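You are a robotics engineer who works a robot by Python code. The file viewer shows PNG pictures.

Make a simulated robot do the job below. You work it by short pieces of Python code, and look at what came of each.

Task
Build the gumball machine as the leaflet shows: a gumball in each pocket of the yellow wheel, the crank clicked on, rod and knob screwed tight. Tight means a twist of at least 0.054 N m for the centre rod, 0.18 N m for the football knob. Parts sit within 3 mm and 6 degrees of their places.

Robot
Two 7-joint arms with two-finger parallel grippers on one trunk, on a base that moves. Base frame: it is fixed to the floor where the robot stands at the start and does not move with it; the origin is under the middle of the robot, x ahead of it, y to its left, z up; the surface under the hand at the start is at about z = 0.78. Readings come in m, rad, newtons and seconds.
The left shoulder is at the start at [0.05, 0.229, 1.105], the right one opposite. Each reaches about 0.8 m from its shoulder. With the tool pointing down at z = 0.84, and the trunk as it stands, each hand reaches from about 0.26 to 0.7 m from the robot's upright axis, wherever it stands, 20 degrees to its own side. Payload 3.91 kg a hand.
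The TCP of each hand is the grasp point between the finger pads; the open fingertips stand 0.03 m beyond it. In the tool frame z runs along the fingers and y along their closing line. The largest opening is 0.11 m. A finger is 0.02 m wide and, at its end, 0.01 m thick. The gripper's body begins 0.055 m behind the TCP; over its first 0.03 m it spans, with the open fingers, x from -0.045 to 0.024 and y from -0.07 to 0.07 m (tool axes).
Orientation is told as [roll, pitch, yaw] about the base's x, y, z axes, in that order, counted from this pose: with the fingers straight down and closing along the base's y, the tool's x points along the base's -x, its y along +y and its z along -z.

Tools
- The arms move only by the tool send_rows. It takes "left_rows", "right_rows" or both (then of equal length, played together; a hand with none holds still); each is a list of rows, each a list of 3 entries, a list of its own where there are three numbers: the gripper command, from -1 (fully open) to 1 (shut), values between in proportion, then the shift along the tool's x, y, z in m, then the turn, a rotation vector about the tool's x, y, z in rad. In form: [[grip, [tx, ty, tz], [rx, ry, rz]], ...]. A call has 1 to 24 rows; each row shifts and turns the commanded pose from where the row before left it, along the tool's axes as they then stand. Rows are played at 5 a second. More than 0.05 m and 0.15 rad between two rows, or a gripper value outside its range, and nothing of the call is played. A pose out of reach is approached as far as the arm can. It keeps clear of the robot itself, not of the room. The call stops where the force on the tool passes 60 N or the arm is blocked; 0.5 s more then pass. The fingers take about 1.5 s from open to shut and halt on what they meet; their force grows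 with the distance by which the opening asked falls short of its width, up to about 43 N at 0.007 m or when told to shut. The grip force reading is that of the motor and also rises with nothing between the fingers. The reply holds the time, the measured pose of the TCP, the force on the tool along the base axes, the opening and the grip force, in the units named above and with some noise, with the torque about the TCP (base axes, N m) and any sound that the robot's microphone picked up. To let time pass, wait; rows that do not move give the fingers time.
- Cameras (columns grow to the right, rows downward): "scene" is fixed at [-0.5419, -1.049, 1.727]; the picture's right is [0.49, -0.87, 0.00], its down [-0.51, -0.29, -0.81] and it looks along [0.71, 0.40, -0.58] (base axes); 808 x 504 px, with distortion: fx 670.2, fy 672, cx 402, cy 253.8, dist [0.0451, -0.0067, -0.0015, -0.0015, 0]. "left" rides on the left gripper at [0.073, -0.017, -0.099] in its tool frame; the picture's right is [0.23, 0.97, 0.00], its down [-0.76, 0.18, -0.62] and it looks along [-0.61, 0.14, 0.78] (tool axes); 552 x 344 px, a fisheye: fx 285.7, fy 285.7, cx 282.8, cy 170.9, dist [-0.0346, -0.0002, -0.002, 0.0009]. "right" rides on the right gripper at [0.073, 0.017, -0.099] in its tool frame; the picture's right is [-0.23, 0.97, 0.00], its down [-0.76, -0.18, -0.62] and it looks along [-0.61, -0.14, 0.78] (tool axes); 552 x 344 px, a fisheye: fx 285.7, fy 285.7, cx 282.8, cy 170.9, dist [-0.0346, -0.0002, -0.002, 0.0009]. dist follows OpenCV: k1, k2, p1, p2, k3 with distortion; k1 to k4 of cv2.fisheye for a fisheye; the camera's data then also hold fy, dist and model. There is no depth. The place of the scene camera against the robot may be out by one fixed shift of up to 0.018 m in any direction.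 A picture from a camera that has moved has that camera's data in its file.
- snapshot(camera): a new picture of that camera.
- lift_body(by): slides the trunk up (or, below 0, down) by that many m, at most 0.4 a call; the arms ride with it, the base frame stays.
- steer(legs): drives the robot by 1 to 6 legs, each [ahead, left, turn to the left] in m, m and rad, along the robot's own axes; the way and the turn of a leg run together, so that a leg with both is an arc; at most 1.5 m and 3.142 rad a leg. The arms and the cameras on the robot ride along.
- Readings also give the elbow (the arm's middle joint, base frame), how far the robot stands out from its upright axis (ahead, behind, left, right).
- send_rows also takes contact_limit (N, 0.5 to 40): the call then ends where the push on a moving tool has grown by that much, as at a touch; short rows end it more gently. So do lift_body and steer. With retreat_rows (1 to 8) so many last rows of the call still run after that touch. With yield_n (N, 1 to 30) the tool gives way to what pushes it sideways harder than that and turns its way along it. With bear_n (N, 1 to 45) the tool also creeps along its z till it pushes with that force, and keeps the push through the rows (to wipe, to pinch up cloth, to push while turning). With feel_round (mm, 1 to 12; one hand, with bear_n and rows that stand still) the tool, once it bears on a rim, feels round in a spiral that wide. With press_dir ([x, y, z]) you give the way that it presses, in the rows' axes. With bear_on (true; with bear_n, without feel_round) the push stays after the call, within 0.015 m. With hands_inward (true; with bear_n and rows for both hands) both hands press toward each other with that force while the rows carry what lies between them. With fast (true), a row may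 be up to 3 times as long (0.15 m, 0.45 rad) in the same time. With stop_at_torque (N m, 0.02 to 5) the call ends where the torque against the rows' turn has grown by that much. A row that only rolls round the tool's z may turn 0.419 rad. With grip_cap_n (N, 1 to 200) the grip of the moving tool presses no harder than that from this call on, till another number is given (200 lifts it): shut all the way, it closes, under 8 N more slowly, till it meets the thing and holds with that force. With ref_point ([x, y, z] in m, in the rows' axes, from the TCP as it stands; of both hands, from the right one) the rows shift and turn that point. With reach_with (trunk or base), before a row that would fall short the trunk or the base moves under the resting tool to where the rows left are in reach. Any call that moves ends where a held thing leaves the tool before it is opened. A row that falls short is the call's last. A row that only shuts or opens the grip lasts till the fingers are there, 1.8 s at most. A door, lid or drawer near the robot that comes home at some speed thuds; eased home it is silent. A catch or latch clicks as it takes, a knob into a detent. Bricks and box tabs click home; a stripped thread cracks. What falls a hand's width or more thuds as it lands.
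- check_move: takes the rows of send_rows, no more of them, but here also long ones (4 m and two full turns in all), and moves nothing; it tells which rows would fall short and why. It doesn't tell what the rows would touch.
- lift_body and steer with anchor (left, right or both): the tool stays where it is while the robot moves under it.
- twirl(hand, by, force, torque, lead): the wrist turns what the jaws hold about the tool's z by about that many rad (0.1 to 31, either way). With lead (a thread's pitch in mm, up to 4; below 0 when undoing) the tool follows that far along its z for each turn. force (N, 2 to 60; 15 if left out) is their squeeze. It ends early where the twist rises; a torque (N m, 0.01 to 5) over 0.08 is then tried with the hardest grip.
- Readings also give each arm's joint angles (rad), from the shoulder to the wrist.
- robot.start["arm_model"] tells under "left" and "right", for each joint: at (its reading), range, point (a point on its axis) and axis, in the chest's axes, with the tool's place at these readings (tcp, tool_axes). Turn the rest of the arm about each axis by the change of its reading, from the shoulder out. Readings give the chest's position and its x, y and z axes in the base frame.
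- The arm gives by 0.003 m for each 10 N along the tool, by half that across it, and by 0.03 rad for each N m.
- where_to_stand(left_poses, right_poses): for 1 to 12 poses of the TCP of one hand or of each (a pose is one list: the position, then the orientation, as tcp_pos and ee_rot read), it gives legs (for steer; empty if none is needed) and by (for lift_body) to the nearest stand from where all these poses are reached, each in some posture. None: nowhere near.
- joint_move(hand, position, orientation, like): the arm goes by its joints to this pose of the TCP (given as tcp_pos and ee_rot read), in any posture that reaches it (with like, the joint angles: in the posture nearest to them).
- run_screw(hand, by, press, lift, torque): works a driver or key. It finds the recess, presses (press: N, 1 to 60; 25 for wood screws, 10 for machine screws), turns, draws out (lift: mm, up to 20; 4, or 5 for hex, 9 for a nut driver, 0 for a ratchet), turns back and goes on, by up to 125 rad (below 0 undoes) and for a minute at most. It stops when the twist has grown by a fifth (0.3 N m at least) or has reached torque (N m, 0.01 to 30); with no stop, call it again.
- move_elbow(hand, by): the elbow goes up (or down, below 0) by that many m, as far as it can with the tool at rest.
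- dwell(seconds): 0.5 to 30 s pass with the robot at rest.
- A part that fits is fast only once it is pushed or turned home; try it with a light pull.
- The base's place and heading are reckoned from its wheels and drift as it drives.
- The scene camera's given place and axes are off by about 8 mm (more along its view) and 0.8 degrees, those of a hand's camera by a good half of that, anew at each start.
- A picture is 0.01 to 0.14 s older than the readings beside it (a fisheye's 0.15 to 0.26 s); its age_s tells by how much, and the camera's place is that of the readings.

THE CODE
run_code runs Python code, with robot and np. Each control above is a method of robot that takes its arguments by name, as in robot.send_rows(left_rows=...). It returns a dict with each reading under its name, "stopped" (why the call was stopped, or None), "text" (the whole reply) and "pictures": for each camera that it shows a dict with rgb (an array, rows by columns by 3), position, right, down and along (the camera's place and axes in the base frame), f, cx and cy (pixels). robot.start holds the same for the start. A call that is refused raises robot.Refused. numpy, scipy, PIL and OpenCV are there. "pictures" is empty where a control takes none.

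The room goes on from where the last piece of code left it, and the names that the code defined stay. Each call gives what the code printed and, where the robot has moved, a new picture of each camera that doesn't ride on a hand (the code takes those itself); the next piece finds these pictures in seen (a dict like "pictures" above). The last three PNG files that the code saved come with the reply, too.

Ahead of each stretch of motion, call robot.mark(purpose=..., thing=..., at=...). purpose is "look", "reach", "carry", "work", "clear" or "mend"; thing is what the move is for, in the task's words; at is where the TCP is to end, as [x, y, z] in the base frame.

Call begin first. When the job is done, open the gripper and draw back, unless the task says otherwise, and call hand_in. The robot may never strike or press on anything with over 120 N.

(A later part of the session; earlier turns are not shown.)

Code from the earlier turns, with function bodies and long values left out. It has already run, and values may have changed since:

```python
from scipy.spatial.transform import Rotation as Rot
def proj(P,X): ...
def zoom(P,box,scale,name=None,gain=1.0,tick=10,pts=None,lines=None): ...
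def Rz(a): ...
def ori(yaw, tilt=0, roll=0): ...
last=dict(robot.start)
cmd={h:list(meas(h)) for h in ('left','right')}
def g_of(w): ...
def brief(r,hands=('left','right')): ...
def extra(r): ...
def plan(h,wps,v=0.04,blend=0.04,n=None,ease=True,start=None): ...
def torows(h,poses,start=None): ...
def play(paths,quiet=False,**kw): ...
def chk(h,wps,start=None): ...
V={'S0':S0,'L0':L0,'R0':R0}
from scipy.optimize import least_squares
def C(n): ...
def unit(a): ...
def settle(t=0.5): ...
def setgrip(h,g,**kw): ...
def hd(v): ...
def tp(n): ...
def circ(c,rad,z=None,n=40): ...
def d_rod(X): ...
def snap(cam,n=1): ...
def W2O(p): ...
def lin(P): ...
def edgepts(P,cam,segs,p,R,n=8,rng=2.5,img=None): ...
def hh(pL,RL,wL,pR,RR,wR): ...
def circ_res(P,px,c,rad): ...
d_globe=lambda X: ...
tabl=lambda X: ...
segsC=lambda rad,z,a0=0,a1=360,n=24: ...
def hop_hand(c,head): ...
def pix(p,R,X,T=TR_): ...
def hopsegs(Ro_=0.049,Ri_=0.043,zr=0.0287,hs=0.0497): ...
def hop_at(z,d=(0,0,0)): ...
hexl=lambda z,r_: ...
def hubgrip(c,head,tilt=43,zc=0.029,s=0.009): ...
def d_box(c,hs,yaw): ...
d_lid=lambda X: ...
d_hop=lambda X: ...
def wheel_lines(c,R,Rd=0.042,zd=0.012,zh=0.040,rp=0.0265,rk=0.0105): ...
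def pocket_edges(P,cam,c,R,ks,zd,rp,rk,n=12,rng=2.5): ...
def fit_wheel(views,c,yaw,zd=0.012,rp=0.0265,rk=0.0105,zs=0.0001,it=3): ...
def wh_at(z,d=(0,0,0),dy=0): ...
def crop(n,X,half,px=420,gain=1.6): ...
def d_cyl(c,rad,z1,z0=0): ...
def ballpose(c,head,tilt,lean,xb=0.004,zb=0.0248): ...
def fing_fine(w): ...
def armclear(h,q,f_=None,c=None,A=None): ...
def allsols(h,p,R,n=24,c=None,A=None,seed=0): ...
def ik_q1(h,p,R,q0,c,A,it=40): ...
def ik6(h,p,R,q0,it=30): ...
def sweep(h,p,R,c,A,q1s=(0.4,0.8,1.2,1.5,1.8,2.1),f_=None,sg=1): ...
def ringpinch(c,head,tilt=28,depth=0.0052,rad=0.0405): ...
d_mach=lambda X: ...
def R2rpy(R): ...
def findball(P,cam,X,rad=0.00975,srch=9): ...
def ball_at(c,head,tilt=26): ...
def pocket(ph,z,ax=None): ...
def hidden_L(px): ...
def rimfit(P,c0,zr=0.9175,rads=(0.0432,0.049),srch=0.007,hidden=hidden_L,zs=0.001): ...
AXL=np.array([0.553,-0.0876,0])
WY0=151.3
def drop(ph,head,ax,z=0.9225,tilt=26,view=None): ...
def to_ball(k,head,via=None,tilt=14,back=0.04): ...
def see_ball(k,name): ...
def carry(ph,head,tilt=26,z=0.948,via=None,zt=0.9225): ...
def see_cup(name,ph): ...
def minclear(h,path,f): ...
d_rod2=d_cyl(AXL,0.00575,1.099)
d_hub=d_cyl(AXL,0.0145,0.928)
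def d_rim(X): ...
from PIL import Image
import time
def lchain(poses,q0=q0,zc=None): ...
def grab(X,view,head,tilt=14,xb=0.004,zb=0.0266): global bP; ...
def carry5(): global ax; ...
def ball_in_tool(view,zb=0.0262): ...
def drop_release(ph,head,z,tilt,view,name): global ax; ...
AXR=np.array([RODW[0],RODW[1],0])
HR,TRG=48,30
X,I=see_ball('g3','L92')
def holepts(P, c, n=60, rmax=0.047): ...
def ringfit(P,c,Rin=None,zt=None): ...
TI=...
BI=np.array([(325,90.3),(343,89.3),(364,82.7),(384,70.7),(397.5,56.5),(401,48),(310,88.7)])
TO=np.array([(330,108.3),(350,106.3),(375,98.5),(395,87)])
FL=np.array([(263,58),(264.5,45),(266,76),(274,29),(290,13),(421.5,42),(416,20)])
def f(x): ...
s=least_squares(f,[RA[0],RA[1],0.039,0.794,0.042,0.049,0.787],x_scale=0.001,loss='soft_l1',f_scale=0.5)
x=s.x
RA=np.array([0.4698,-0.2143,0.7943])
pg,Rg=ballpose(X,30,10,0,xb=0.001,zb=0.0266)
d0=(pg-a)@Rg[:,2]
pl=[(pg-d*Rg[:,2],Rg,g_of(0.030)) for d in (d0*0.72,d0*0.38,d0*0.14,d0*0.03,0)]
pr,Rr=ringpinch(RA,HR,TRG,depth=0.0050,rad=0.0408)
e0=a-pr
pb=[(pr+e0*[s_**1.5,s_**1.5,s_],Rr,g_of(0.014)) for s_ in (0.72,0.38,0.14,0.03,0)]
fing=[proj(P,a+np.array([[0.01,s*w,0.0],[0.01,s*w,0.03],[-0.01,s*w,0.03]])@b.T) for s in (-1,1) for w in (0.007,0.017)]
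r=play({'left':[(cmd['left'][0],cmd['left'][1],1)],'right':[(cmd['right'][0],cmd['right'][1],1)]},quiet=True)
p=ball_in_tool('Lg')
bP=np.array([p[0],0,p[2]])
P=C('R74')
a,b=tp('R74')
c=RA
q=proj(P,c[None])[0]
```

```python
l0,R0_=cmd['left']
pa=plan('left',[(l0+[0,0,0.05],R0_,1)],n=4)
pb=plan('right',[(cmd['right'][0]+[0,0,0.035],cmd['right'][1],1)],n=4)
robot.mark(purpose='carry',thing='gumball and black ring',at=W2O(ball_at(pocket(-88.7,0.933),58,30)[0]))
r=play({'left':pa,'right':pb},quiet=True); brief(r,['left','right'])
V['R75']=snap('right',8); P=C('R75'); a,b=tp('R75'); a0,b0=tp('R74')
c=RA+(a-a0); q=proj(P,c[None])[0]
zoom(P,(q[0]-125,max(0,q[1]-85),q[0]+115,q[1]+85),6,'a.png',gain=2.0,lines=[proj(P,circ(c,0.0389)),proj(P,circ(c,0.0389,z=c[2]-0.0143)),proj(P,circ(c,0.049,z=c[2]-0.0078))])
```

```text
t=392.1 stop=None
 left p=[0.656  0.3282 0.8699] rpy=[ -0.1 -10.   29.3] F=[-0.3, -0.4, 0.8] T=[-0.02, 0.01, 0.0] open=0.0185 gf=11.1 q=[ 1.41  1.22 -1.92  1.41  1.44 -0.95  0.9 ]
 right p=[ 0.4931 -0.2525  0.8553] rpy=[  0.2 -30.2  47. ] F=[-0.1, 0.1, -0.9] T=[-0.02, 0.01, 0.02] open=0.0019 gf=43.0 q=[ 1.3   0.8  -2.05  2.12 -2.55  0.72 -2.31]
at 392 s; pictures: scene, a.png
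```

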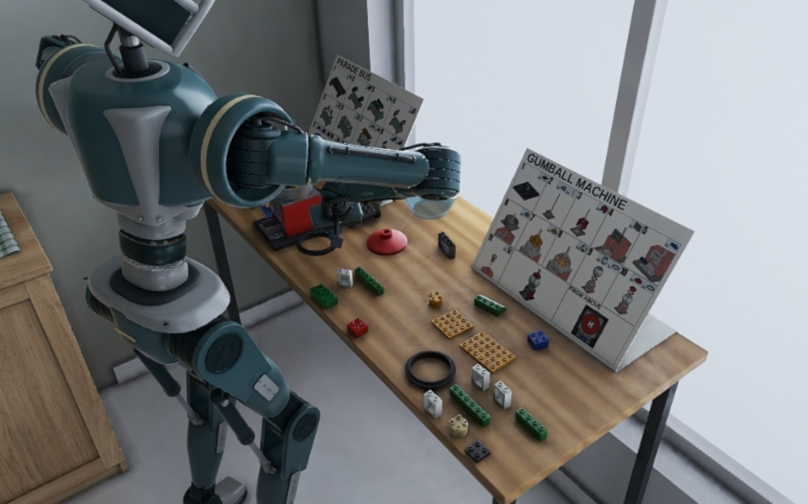

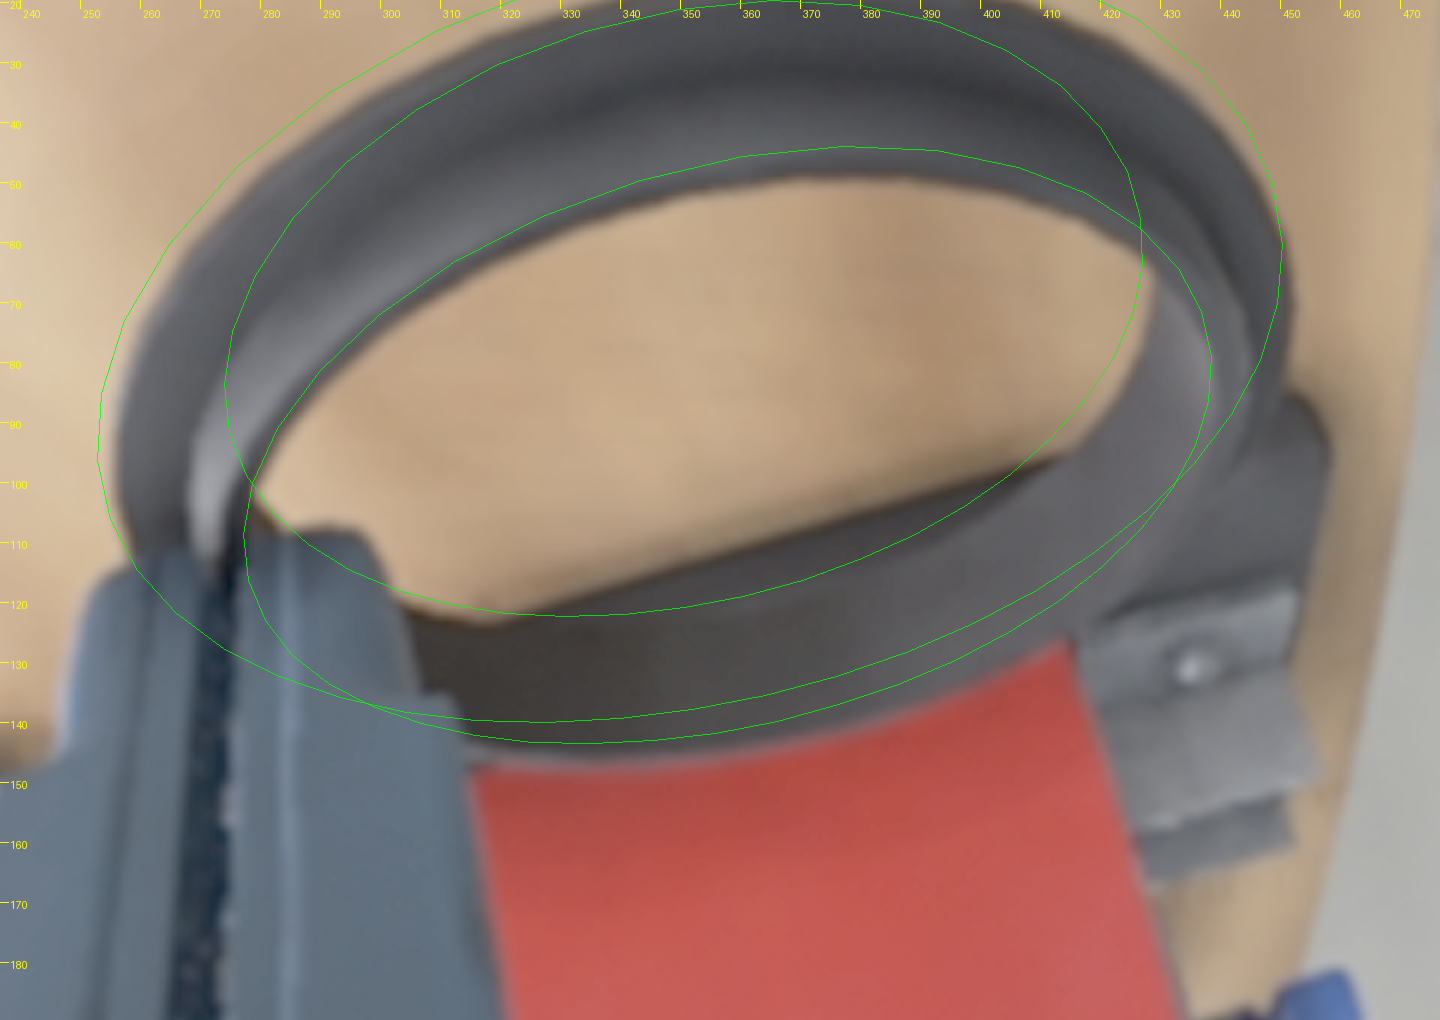

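```python
HD6,T6=57,30
wl=[ball_at(pocket(151.3,0.995)+0.055*unit(150),30,27)+(1,),ball_at(pocket(-140,0.985)+0.03*unit(-140),45,29)+(1,),ball_at(pocket(-88.7,0.972)+0.012*unit(-120),HD6,T6)+(1,),ball_at(pocket(-88.7,0.957),HD6,T6)+(1,)]
pa=plan('left',wl,v=0.04,blend=0.04); print(len(pa),minclear('left',pa,d_rod2),minclear('left',pa,d_mach))
wait=ringpinch(np.array([0.545,-0.36,0.95]),28,TRG)
pb=plan('right',[(cmd['right'][0]+[0.005,-0.02,0.04],None,1),wait+(1,)],v=0.03)
pb=pb+[pb[-1]]*(len(pa)-len(pb))
print([hh(a[0],a[1],0.03,b[0],b[1],0.02)[0][0] for a,b in zip(pa,pb)])
q0=np.array(last['left_joint angles'])
for o in lchain([p[:2] for p in pa[-7:]]+[ball_at(pocket(-88.7,0.932),HD6,T6)],q0): print(np.round(o[0],2),round(o[2],2),armclear('left',o[0]))
rr=robot.check_move(left_rows=torows('left',pa),right_rows=torows('right',pb)); print(rr['text'])
w=[ball_at(pocket(-88.7,0.932),HD6,T6)+(g_of(0.026),)]; print([minclear('left',w,f)[0] for f in (d_rod2,d_hub,d_rim)])
```

```text
17 [311. 276. 243. 211. 183. 152. 119.  92.  70.  48.  38.  44.  31.  34.  25.  15.   6.] [262. 230. 201. 176. 155. 134. 115. 100.  77.  63.  64.  68.  64.  59.  51.  42.  31.]
[466, 439, 416, 397, 380, 365, 353, 338, 318, 288, 259, 221, 177, 129, 98, 84, 89]
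[ 1.64  0.52 -1.84  2.37  1.16 -1.72  2.48] 0.14 (111, 88, 266)
[ 1.72  0.33 -1.87  2.29  1.28 -1.7   2.62] 0.23 (113, 96, 234)
[ 1.76  0.17 -1.9   2.12  1.37 -1.67  2.71] 0.29 (101, 96, 205)
[ 1.77  0.06 -1.92  1.95  1.44 -1.65  2.75] 0.25 (92, 96, 186)
[ 1.77  0.02 -1.95  1.81  1.49 -1.64  2.77] 0.23 (79, 87, 177)
[ 1.75  0.01 -1.98  1.73  1.49 -1.64  2.77] 0.23 (65, 76, 170)
[ 1.72  0.04 -1.99  1.73  1.46 -1.63  2.77] 0.24 (53, 64, 167)
[ 1.63  0.04 -1.99  1.71  1.38 -1.64  2.77] 0.23 (32, 57, 149)
every row is in reach
[np.float64(6.0), np.float64(4.0), np.float64(5.0)]
at 392 s; pictures: scene
```

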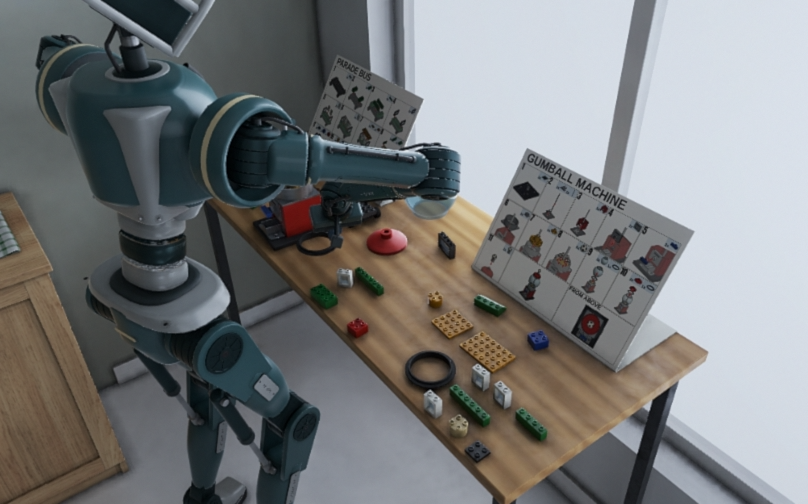

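```python
wl[-1]=ball_at(pocket(-88.7,0.957)+0.003*unit(-110),HD6,T6)+(1,)
pa=plan('left',wl,v=0.04,blend=0.04); pb=pb[:len(pa)]
r=play({'left':pa,'right':pb},quiet=True); settle(); brief(last,['left','right'])
ax,I=see_cup('L93',-88.7); I.save('a.png')
V['R76']=snap('right',8); Image.fromarray(C('R76')['rgb']).resize((1104,688)).save('b.png')
```

```text
t=396.5 stop=None
 left p=[ 0.5504 -0.1334  0.9805] rpy=[ -0.1 -29.9  56.1] F=[-0.8, 0.4, -0.1] T=[0.01, 0.0, -0.01] open=0.0185 gf=10.4 q=[ 1.63  0.08 -1.88  1.73  1.38 -1.74  2.74]
 right p=[ 0.5515 -0.4068  0.9754] rpy=[  0.3 -30.4  27.2] F=[0.3, -0.4, -0.1] T=[-0.01, 0.01, -0.02] open=0.0019 gf=42.5 q=[ 1.73  1.22 -2.07  2.15 -1.97  0.76 -2.64]
cup [ 0.5546 -0.0854  0.9185] 0.55 ball vs pocket [-0.2 -2.8 35.8] arm (47, 66, 157) [ 1.63  0.08 -1.88  1.73  1.38 -1.74  2.74]
at 396 s; pictures: scene, a.png, b.png
```

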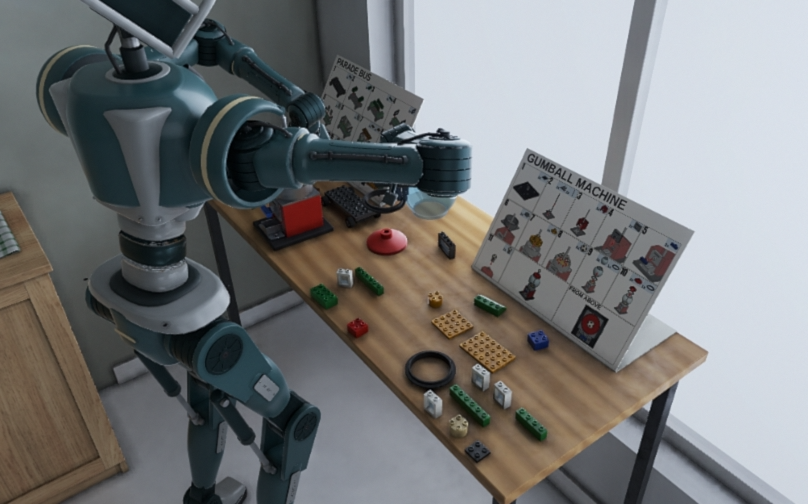

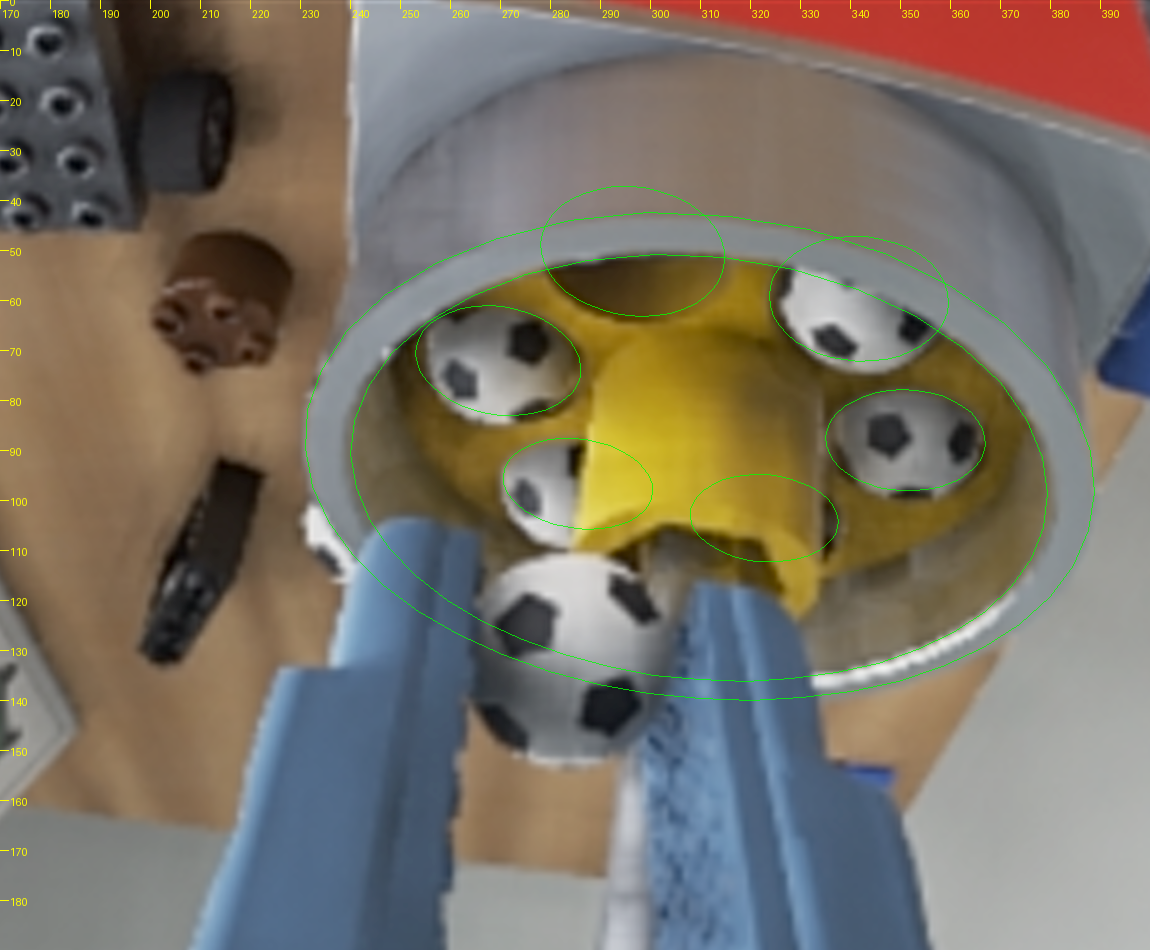

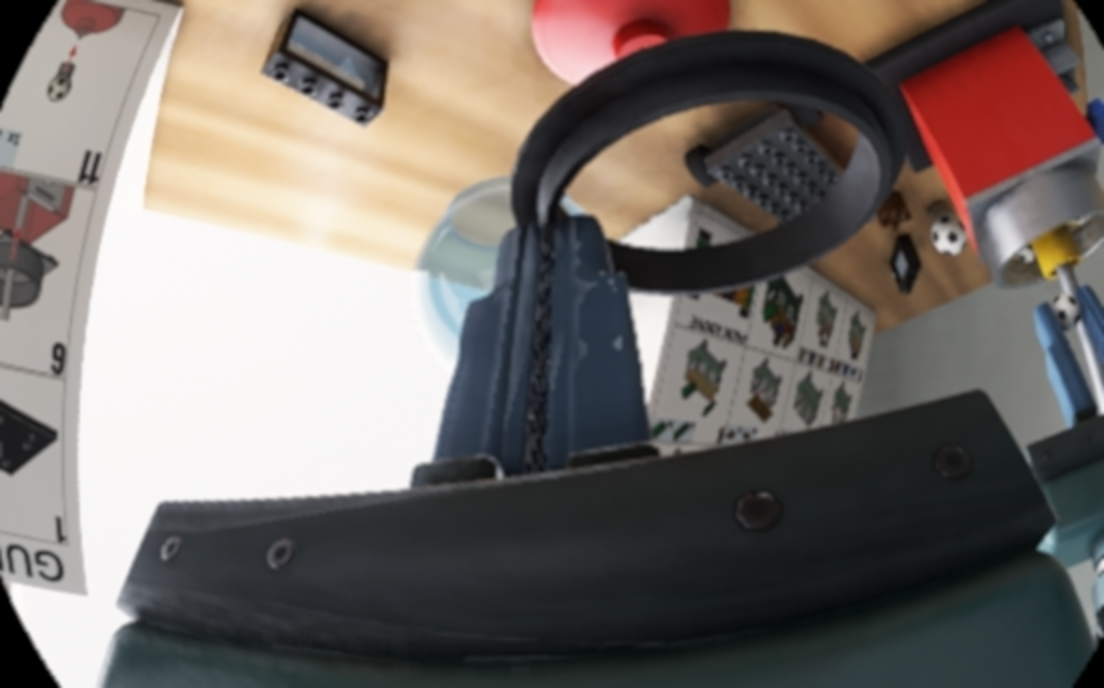

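```python
def minclearAX(path,ax):
    return minclear('left',path,d_cyl(ax,0.00575,1.099)),minclear('left',path,d_cyl(ax,0.0155,0.928))
print(minclearAX([ball_at(pocket(-88.7,0.932,ax),HD6,T6)+(g_of(0.026),)],ax))
AXL_old=AXL.copy(); AXL=ax.copy()
_dr,_dh=d_rod2,d_hub
d_rod2=d_cyl(ax,0.00575,1.099); d_hub=d_cyl(ax,0.0155,0.928)
e2=drop_release(-88.7,HD6,0.932,T6,'L93','L94')
```

```text
(array([6.]), array([3.]))
clear [np.float64(6.0), np.float64(3.0), np.float64(5.0)]
ball error [ 0.9 -2.1 -2.2] None
cup [ 0.5558 -0.0907  0.9173] 0.9 ball vs pocket [-0.3  3.2  7.3] arm (29, 59, 143) [ 1.58  0.07 -1.92  1.71  1.32 -1.71  2.75]
at 398 s; pictures: scene, a.png
```

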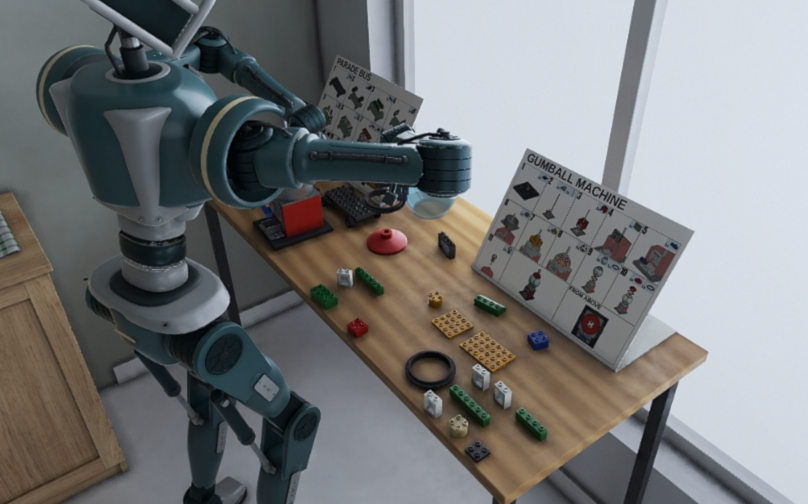

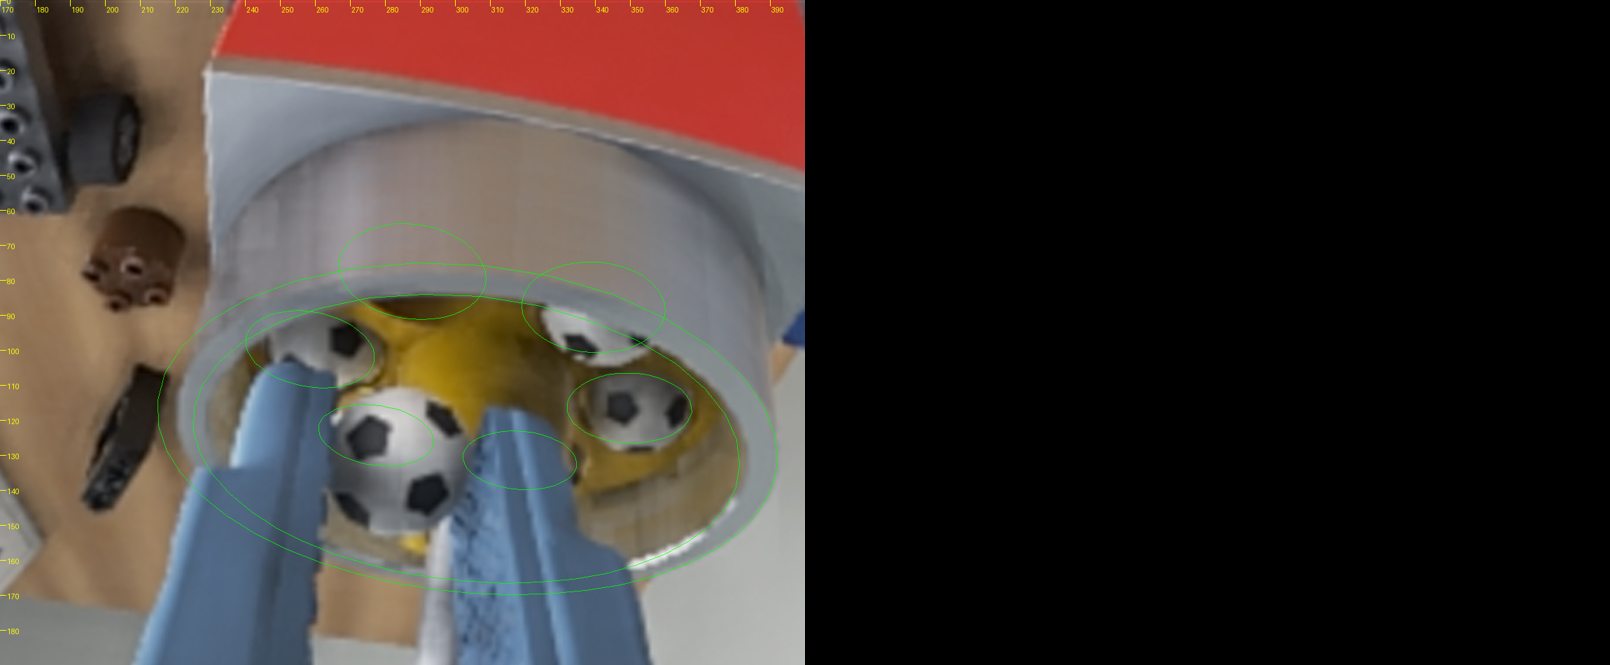

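```python
P=C('L94'); c=np.r_[ax[:2],0.9185]
zoom(P,(210,60,400,180),8,'a.png',gain=1.0,lines=[proj(P,circ(c,r_)) for r_ in (0.0432,0.049)])
for c0,z0 in ((ax,0.9185),(ax+[0,-0.002,0],0.917)):
    print(rimfit(P,c0,zr=z0,zs=0.001,srch=0.001))
```

```text
(array([ 0.5553, -0.0868,  0.9192]), np.float64(1.0))
(array([ 0.5555, -0.0868,  0.9146]), np.float64(0.66))
at 398 s; pictures: a.png
```

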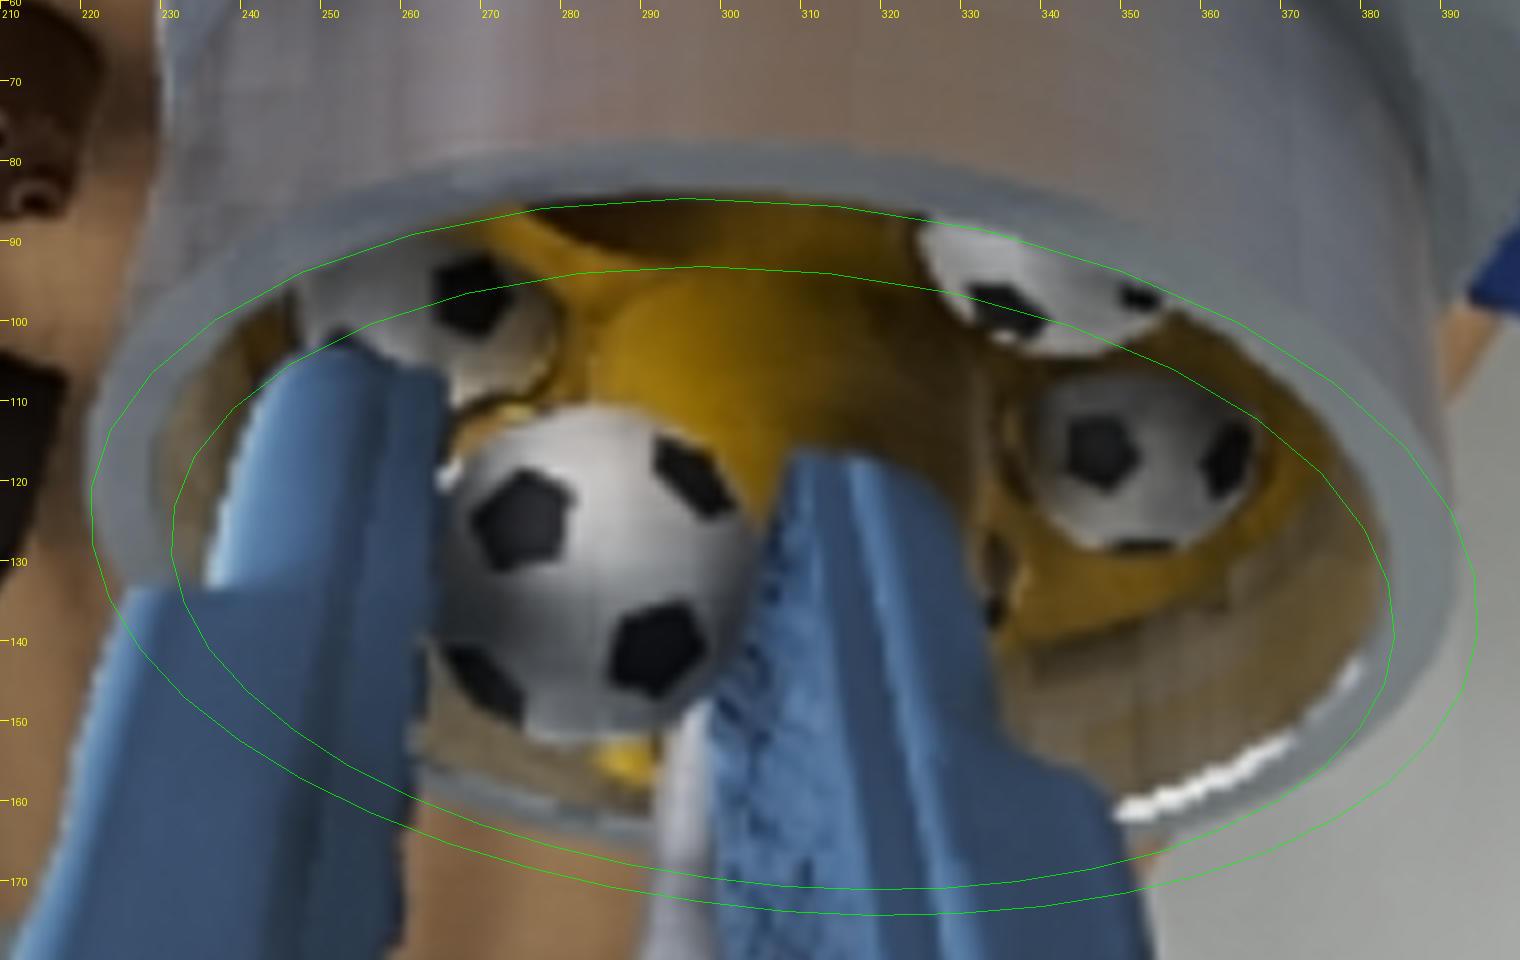

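```python
IN=np.array([(229,120),(232,108),(246,95.5),(274,85.7),(300,83.8),(324,86.5),(357,98),(375,113),(382.5,132),(379,147),(370,154.5),(352,162.8),(280,160.5),(264,155.5)])
OUT=np.array([(220.7,115),(224,101),(270,79.5),(300,77),(330,80.5),(391.8,130),(389,144),(378,156.5),(360,164),(282,164),(265,159)])
s=least_squares(lambda x:np.r_[circ_res(P,IN,x[:3],x[3]),circ_res(P,OUT,x[:3],x[4]),(x[3]-0.0432)/0.0003,(x[4]-0.0487)/0.0003],[0.5555,-0.0868,0.9146,0.0432,0.049],x_scale=0.001,loss='soft_l1'); x=s.x; print(np.round(x,4),np.round(s.fun,1))
c=x[:3]; a,b=tp('L94'); print('ball vs pocket',np.round((a+b@bP-pocket(-88.7,0,c))*1000,1))
zoom(P,(210,60,400,180),8,'a.png',gain=1.0,lines=[proj(P,circ(c,r_)) for r_ in x[3:]]+[proj(P,l) for l in wheel_lines(c-[0,0,0.029],Rz(WY0),zd=0.011,zh=0.0385,rp=0.0275,rk=0.0108)])
```

```text
[ 0.5546 -0.0882  0.9156  0.0435  0.0485] [ 0.5  1.1  0.6  0.4  0.2 -0.  -0.3 -1.4 -1.8  0.9  1.   2.5 -1.6 -0.6  0.2  2.3 -0.6 -0.6 -0.5 -1.6 -0.1  2.5  1.8 -1.7 -1.7  1.  -0.8]
ball vs pocket [ 0.9  0.7 14.2]
at 398 s; pictures: a.png
```

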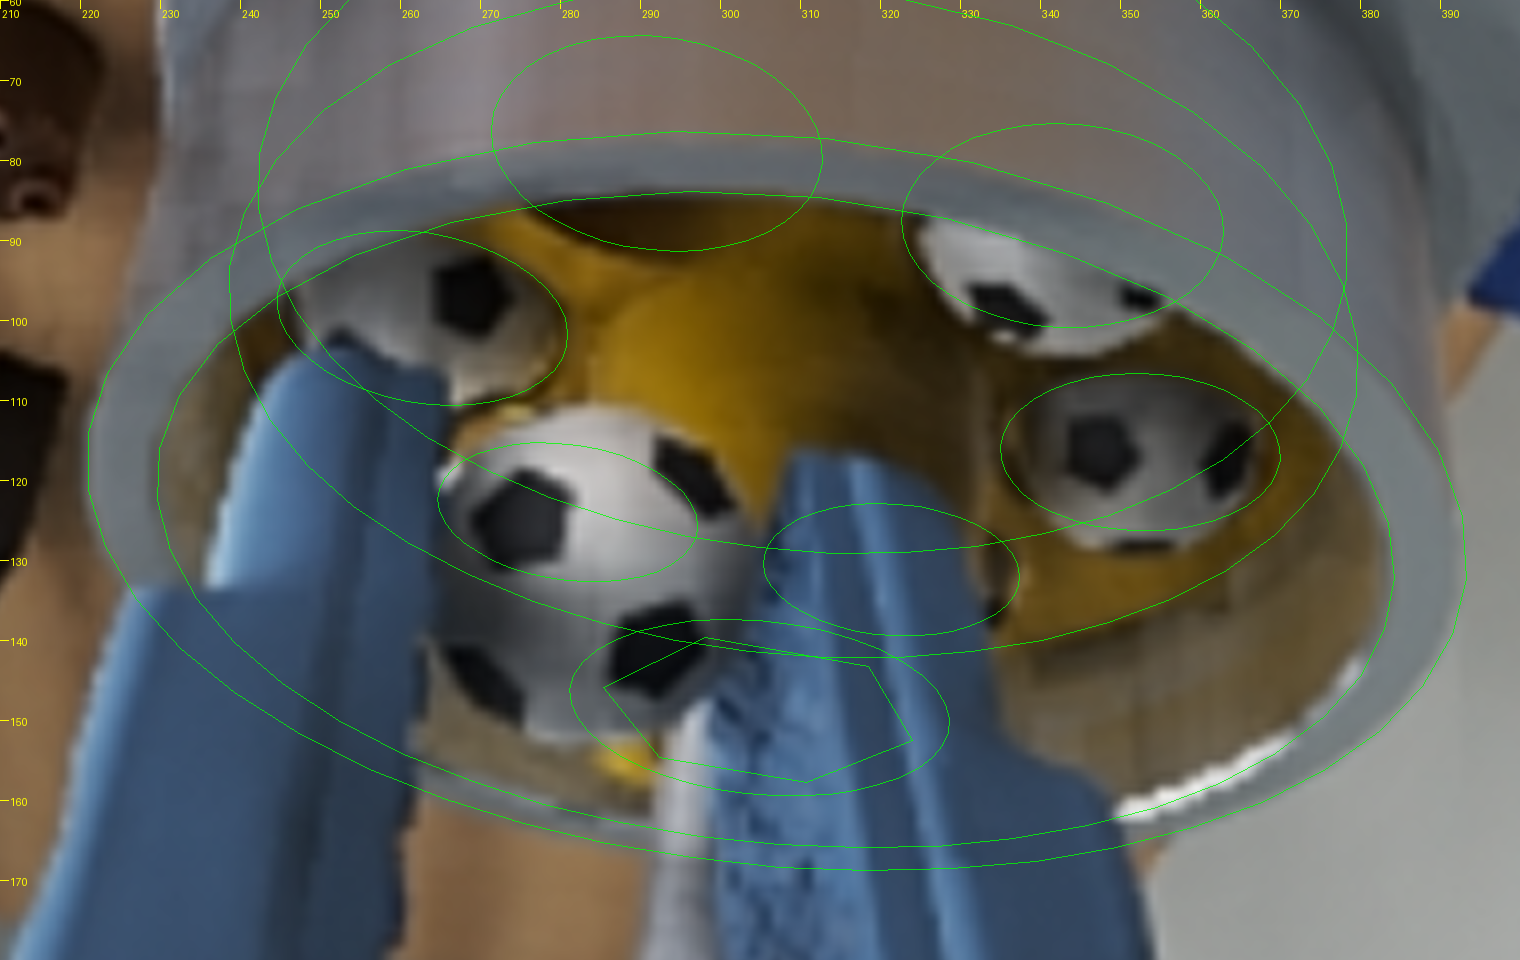

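```python
r=setgrip('left',g_of(0.0255),quiet=True); extra(r); brief(r,['left']); time.sleep(0.4)
V['L95']=snap('left',4); zoom(C('L95'),(190,30,410,190),6,'a.png',gain=1.3)
```

```text
> left joints allow a turn about the tool's z of: [5.76, -0.349]
  > stops so far: 1
t=398.5 stop=None
 left p=[ 0.5506 -0.1319  0.9527] rpy=[ -0.1 -29.7  56.1] F=[0.2, 0.7, 0.7] T=[0.0, 0.01, 0.04] open=0.0256 gf=0.1 q=[ 1.58  0.07 -1.92  1.71  1.32 -1.71  2.75]
at 399 s; pictures: scene, a.png
```

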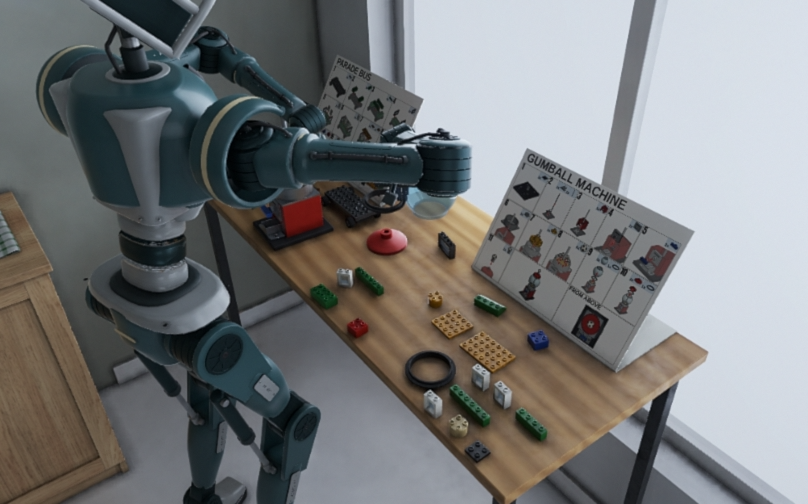

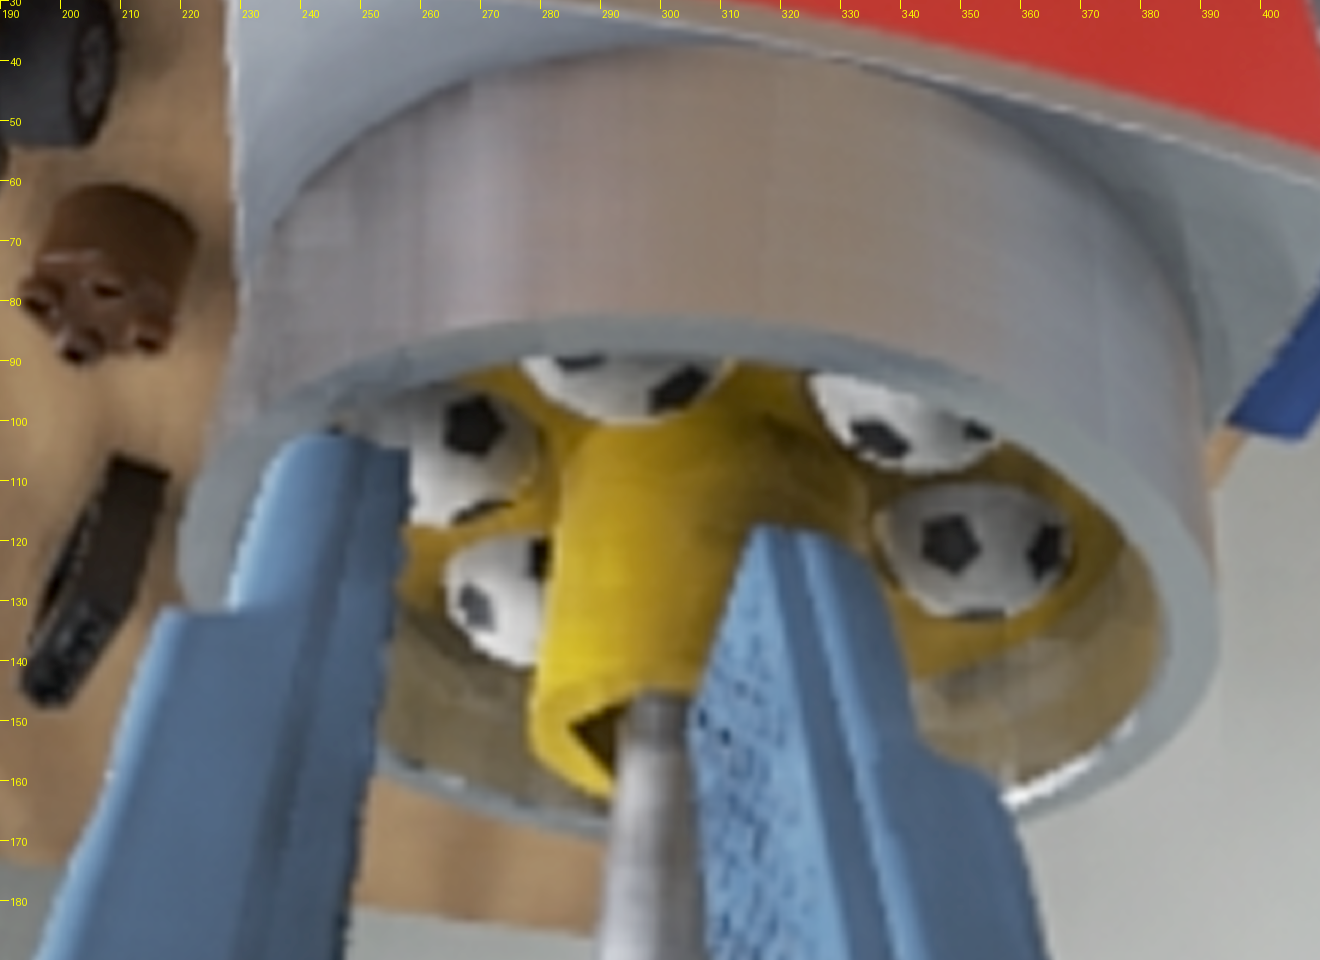

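```python
RG=dict(ri=0.0389,h=0.0143,rf=0.049,zf=-0.0078,ro=0.0412)
def ring_edges(P,cam,p,R,hc,g=RG,rng=3.0,hid=None):
    # hc: heading (deg, ring frame) from the ring toward the camera
    arcs={'ti':(g['ri'],0,hc-70,hc+70),'bi':(g['ri'],-g['h'],hc+180-68,hc+180+68),'fl':(g['rf'],g['zf'],hc-85,hc+85),'to':(g['ro'],0,hc+180-38,hc+180+38)}
    out={}
    for k,(r_,z,a0,a1) in arcs.items():
        E=edgepts(P,cam,segsC(r_,z,a0,a1,28),p,R,n=1,rng=rng); Q=np.array([e[1] for e in E]); ok=np.isfinite(Q).all(1)&(Q[:,1]>3)
        if hid is not None: ok&=~hid(Q)
        out[k]=Q[ok]
    return out
def ring_res(cam,E,p,R,g):
    out=[]
    for k,(r_,z) in {'ti':(g['ri'],0),'bi':(g['ri'],-g['h']),'fl':(g['rf'],g['zf']),'to':(g['ro'],0)}.items():
        if len(E[k])==0: continue
        t=np.linspace(0,2*np.pi,721); cur=proj(cam,p+np.c_[r_*np.cos(t),r_*np.sin(t),z+0*t]@R.T)
        d=np.linalg.norm(E[k][:,None]-cur[None,:-1],axis=2); i=d.argmin(1); tg=cur[i+1]-cur[i]; tg/=np.linalg.norm(tg,axis=1)[:,None]
        dd=E[k]-cur[i]; out.append(dd[:,0]*tg[:,1]-dd[:,1]*tg[:,0])
    return np.concatenate(out)
def ring_lines(cam,p,R,g=RG):
    t=np.linspace(0,2*np.pi,90)
    return [proj(cam,p+np.c_[r_*np.cos(t),r_*np.sin(t),z+0*t]@R.T) for r_,z in ((g['ri'],0),(g['ri'],-g['h']),(g['rf'],g['zf']),(g['ro'],0))]
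hidR=lambda Q:(Q[:,1]>100)&(Q[:,0]<325+(Q[:,1]-100)*0.25)
P=C('R73'); p=RA.copy(); g=dict(RG); hc=hd(P['position']-RA)
for it in range(3):
    E=ring_edges(P,P,p,np.eye(3),hc,g,hid=hidR)
    def f(x):
        gg=dict(ri=x[2],h=x[3],rf=x[4],zf=x[5],ro=x[6]); return ring_res(P,E,np.r_[x[:2],0.780+x[3]],np.eye(3),gg)
    s=least_squares(f,[p[0],p[1],g['ri'],g['h'],g['rf'],g['zf'],g['ro']],x_scale=0.001,loss='soft_l1',f_scale=0.4); x=s.x
    g=dict(ri=x[2],h=x[3],rf=x[4],zf=x[5],ro=x[6]); p=np.r_[x[:2],0.78+x[3]]
print(np.round(p,4),{k:round(v,4) for k,v in g.items()},np.median(abs(s.fun)),{k:len(v) for k,v in E.items()}); RG=g; RA=p
def ring_pose(view,p,R,hid=hidR,it=3,rng=4.0):
    P=C(view); hc=hd(R.T@(P['position']-p))
    for i in range(it):
        E=ring_edges(P,P,p,R,hc,RG,rng=rng if i==0 else 2.5,hid=hid)
        s=least_squares(lambda x: ring_res(P,E,p+x[:3],Rot.from_rotvec([x[3],x[4],0]).as_matrix()@R,RG),np.zeros(5),x_scale=[.001,.001,.001,.02,.02],loss='soft_l1',f_scale=0.4)
        p=p+s.x[:3]; R=Rot.from_rotvec([s.x[3],s.x[4],0]).as_matrix()@R
    return p,R,round(np.median(abs(s.fun)),2),E
p4,R4,e,E=ring_pose('R74',RA+0.002*unit(48),np.eye(3),rng=6); a,b=tp('R74'); rP=b.T@(p4-a); rR=b.T@R4
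print('R74',np.round((p4-RA)*1000,1),np.round(R4[:,2],3),e,'tool',np.round(rP*1000,1),np.round(rR[:,2],3))
for v in ('R75','R76'):
    a,b=tp(v); p5,R5,e,E5=ring_pose(v,a+b@rP,b@rR); print(v,np.round(b.T@(p5-a)*1000,1),np.round(b.T@R5[:,2],3),np.round(R5[:,2],3),e)
P=C('R74'); zoom(P,(240,10,470,170),6,'a.png',gain=2.0,lines=ring_lines(P,p4,R4,RG),pts=np.concatenate(list(E.values())))
```

```text
[ 0.4691 -0.2144  0.7942] {'ri': np.float64(0.0384), 'h': np.float64(0.0142), 'rf': np.float64(0.0484), 'zf': np.float64(-0.0081), 'ro': np.float64(0.0405)} 0.14403572835641346 {'ti': 26, 'bi': 20, 'fl': 26, 'to': 25}
R74 [1.4 0.8 1.4] [ 0.023 -0.015  1.   ] 0.2 tool [ 4.2 40.3 26.3] [-0.509 -0.026 -0.86 ]
R75 [ 4.2 40.2 26.5] [-0.507 -0.029 -0.862] [ 0.024 -0.019  1.   ] 0.32
R76 [ 4.4 40.4 26.4] [-0.515 -0.041 -0.856] [ 0.03  -0.036  0.999] 0.36
at 399 s; pictures: a.png
```

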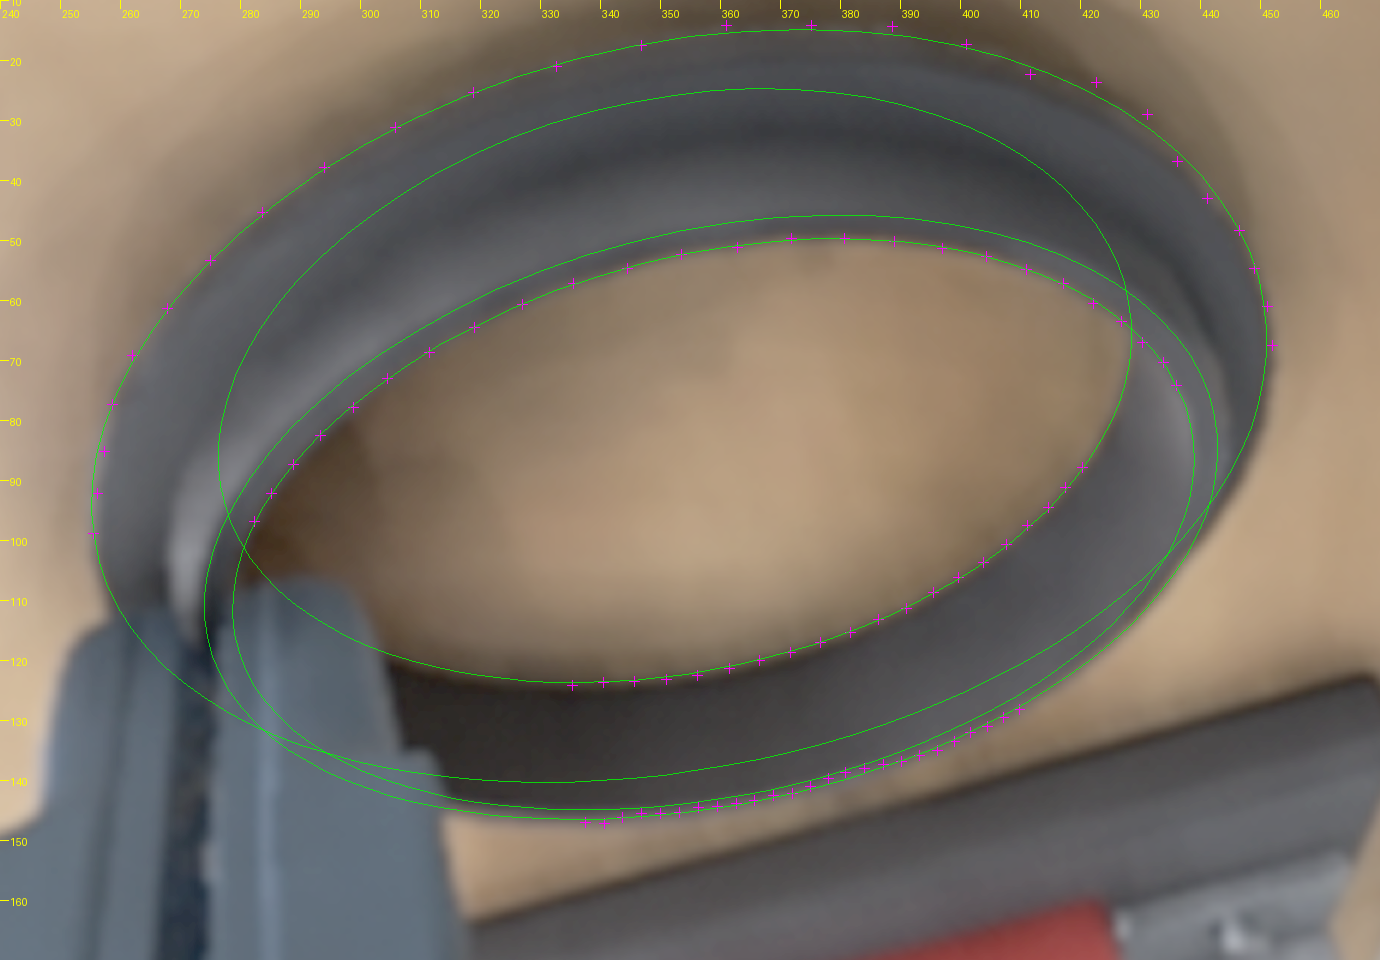

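```python
rP=np.array([0.0042,0.0403,0.0264]); rN=np.array([-0.508,-0.028,-0.861]); rN/=np.linalg.norm(rN)
def level(R0,n):
    v=R0@n; ax_=np.cross(v,[0,0,1.]); s=np.linalg.norm(ax_)
    return (Rot.from_rotvec(ax_/s*np.arcsin(s)).as_matrix() if s>1e-9 else np.eye(3))@R0
def ring_at(c,head,tilt=30): R=level(ori(head,tilt,0),rN); return np.array(c)-R@rP,R
l0,R0_=cmd['left']
for LW in ((np.array([0.54,0.085,1.07]),ori(-80,40,0)),):
    wl=[(l0-0.04*R0_[:,2]+[0,0,0.008],R0_,g_of(0.027)),ball_at(pocket(-140,0.995)+0.035*unit(-140),45,29)+(g_of(0.03),),ball_at(pocket(151.3,1.01)+0.06*unit(150),10,28)+(g_of(0.04),),LW+(g_of(0.10),)]
    pa=plan('left',wl,v=0.043,blend=0.04); print(len(pa),minclear('left',pa,d_rod2),minclear('left',pa,d_mach).min())
    chk('left',wl)
    oo=lchain([p[:2] for p in pa],np.array(last['left_joint angles'])); print([armclear('left',o[0])[0] for o in oo]); print(np.round(oo[-1][0],2),min(o[2] for o in oo))
HP=35
wr=[ring_at([0.55,-0.24,1.135],32)+(1,),ring_at(AXR+[0,0,1.137]-0.012*unit(HP),HP)+(1,),ring_at(AXR+[0,0,1.0]-0.010*unit(HP),HP)+(1,),ring_at(AXR+[0,0,0.947]-0.002*unit(HP),HP)+(1,)]
pb=plan('right',wr,v=0.04,blend=0.025); print(len(pb),minclear('right',pb,d_rod))
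def ringclear(path,f):
    t=np.linspace(0,6.283,72); U=np.concatenate([np.c_[r_*np.cos(t),r_*np.sin(t),0*t+z] for r_,z in ((0.0384,0),(0.0384,-0.0142),(0.0425,-0.0142),(0.0485,-0.008))])
    return np.round([1000*f(p+R@rP+U).min() for p,R,g in path])
print(ringclear(pb,d_rod))
dl=7; PB=[(cmd['right'][0],cmd['right'][1],1)]*dl+pb; PA=pa+[pa[-1]]*(len(PB)-len(pa))
print([hh(a[0],a[1],0.055*(1-a[2]),b[0],b[1],0.002)[0][0] for a,b in zip(PA,PB)])
```

```text
21 [ 15.  33.  42.  40.  37.  39.  47.  54.  55.  55.  57.  61.  66.  73.  82.  92. 103. 114. 127. 137. 142.] 26.0
left hand would fall short: row 4 (row 4: joint 4 at its end (1 is at the shoulder); short by 0.146 m and 1.501 rad; another posture of the arm reaches the last pose; with reach_with the robot looks for a place from which the rows are in reach)
[46, 84, 104, 114, 122, 131, 142, 151, 142, 138, 142, 154, 170, 187, 202, 215, 226, 238, 250, 259, 263]
[ 1.41  1.47 -1.45  2.16  1.99 -1.   -0.76] 0.020000000000000018
16 [250. 230. 210. 195. 186. 175. 145. 110.  78.  46.  24.  19.  19.  15.  14.  13.]
[208. 188. 167. 147. 126. 107.  78.  45.  21.  24.  22.  22.  23.  25.  29.  31.]
[84, 96, 128, 163, 189, 214, 240, 250, 240, 232, 229, 231, 235, 225, 207, 187, 163, 151, 155, 145, 139, 137, 138]
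at 399 s; pictures: scene
```

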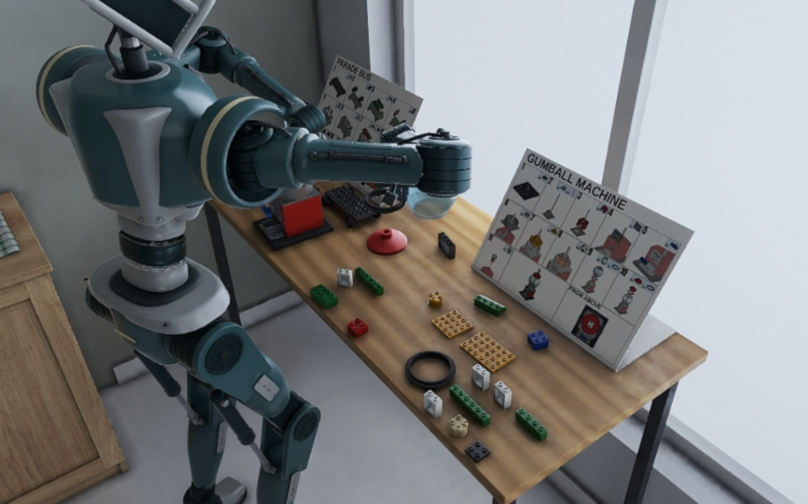

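```python
LW=(np.array([0.575,0.09,1.055]),ori(-90,40,0))
wl=[(l0-0.04*R0_[:,2]+[0,0,0.008],R0_,g_of(0.027)),ball_at(pocket(-140,0.99)+0.033*unit(-140),45,29)+(g_of(0.03),),ball_at(pocket(151.3,0.995)+0.045*unit(145),12,26)+(g_of(0.035),),
    (np.array([0.535,0.04,1.03]),ori(-35,24,0),g_of(0.06)),LW+(g_of(0.10),)]
pa=plan('left',wl,v=0.043,blend=0.04); print(len(pa),minclear('left',pa,d_rod2),minclear('left',pa,d_mach).min())
oo=lchain([p[:2] for p in pa],np.array(last['left_joint angles'])); print([armclear('left',o[0])[0] for o in oo]); print(np.round(oo[-1][0],2),[round(o[2],2) for o in oo])
dl=7; PB=[(cmd['right'][0],cmd['right'][1],1)]*dl+pb; PA=pa+[pa[-1]]*(len(PB)-len(pa)); PB=PB+[PB[-1]]*(len(PA)-len(PB))
print(len(PA),[hh(a[0],a[1],0.055*(1-a[2]),b[0],b[1],0.002)[0][0] for a,b in zip(PA,PB)])
print(robot.check_move(left_rows=torows('left',PA),right_rows=torows('right',PB))['text'])
```

```text
23 [ 15.  32.  40.  36.  31.  30.  35.  39.  40.  43.  49.  56.  66.  75.  83.  89.  96. 104. 113. 124. 134. 142. 146.] 25.0
[46, 81, 99, 106, 109, 115, 122, 126, 127, 129, 134, 141, 151, 162, 175, 188, 201, 214, 226, 239, 251, 259, 263]
[ 1.29  1.32 -1.35  1.93  2.07 -1.13 -1.01] [np.float64(0.24), np.float64(0.23), np.float64(0.25), np.float64(0.31), np.float64(0.35), np.float64(0.25), np.float64(0.16), np.float64(0.09), np.float64(0.06), np.float64(0.04), np.float64(0.04), np.float64(0.05), np.float64(0.07), np.float64(0.11), np.float64(0.14), np.float64(0.18), np.float64(0.23), np.float64(0.28), np.float64(0.35), np.float64(0.42), np.float64(0.49), np.float64(0.55), np.float64(0.58)]
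23 [85, 96, 127, 161, 185, 209, 233, 242, 235, 231, 230, 232, 237, 227, 209, 189, 164, 155, 151, 147, 140, 142, 145]
every row is in reach
at 399 s; pictures: scene
```

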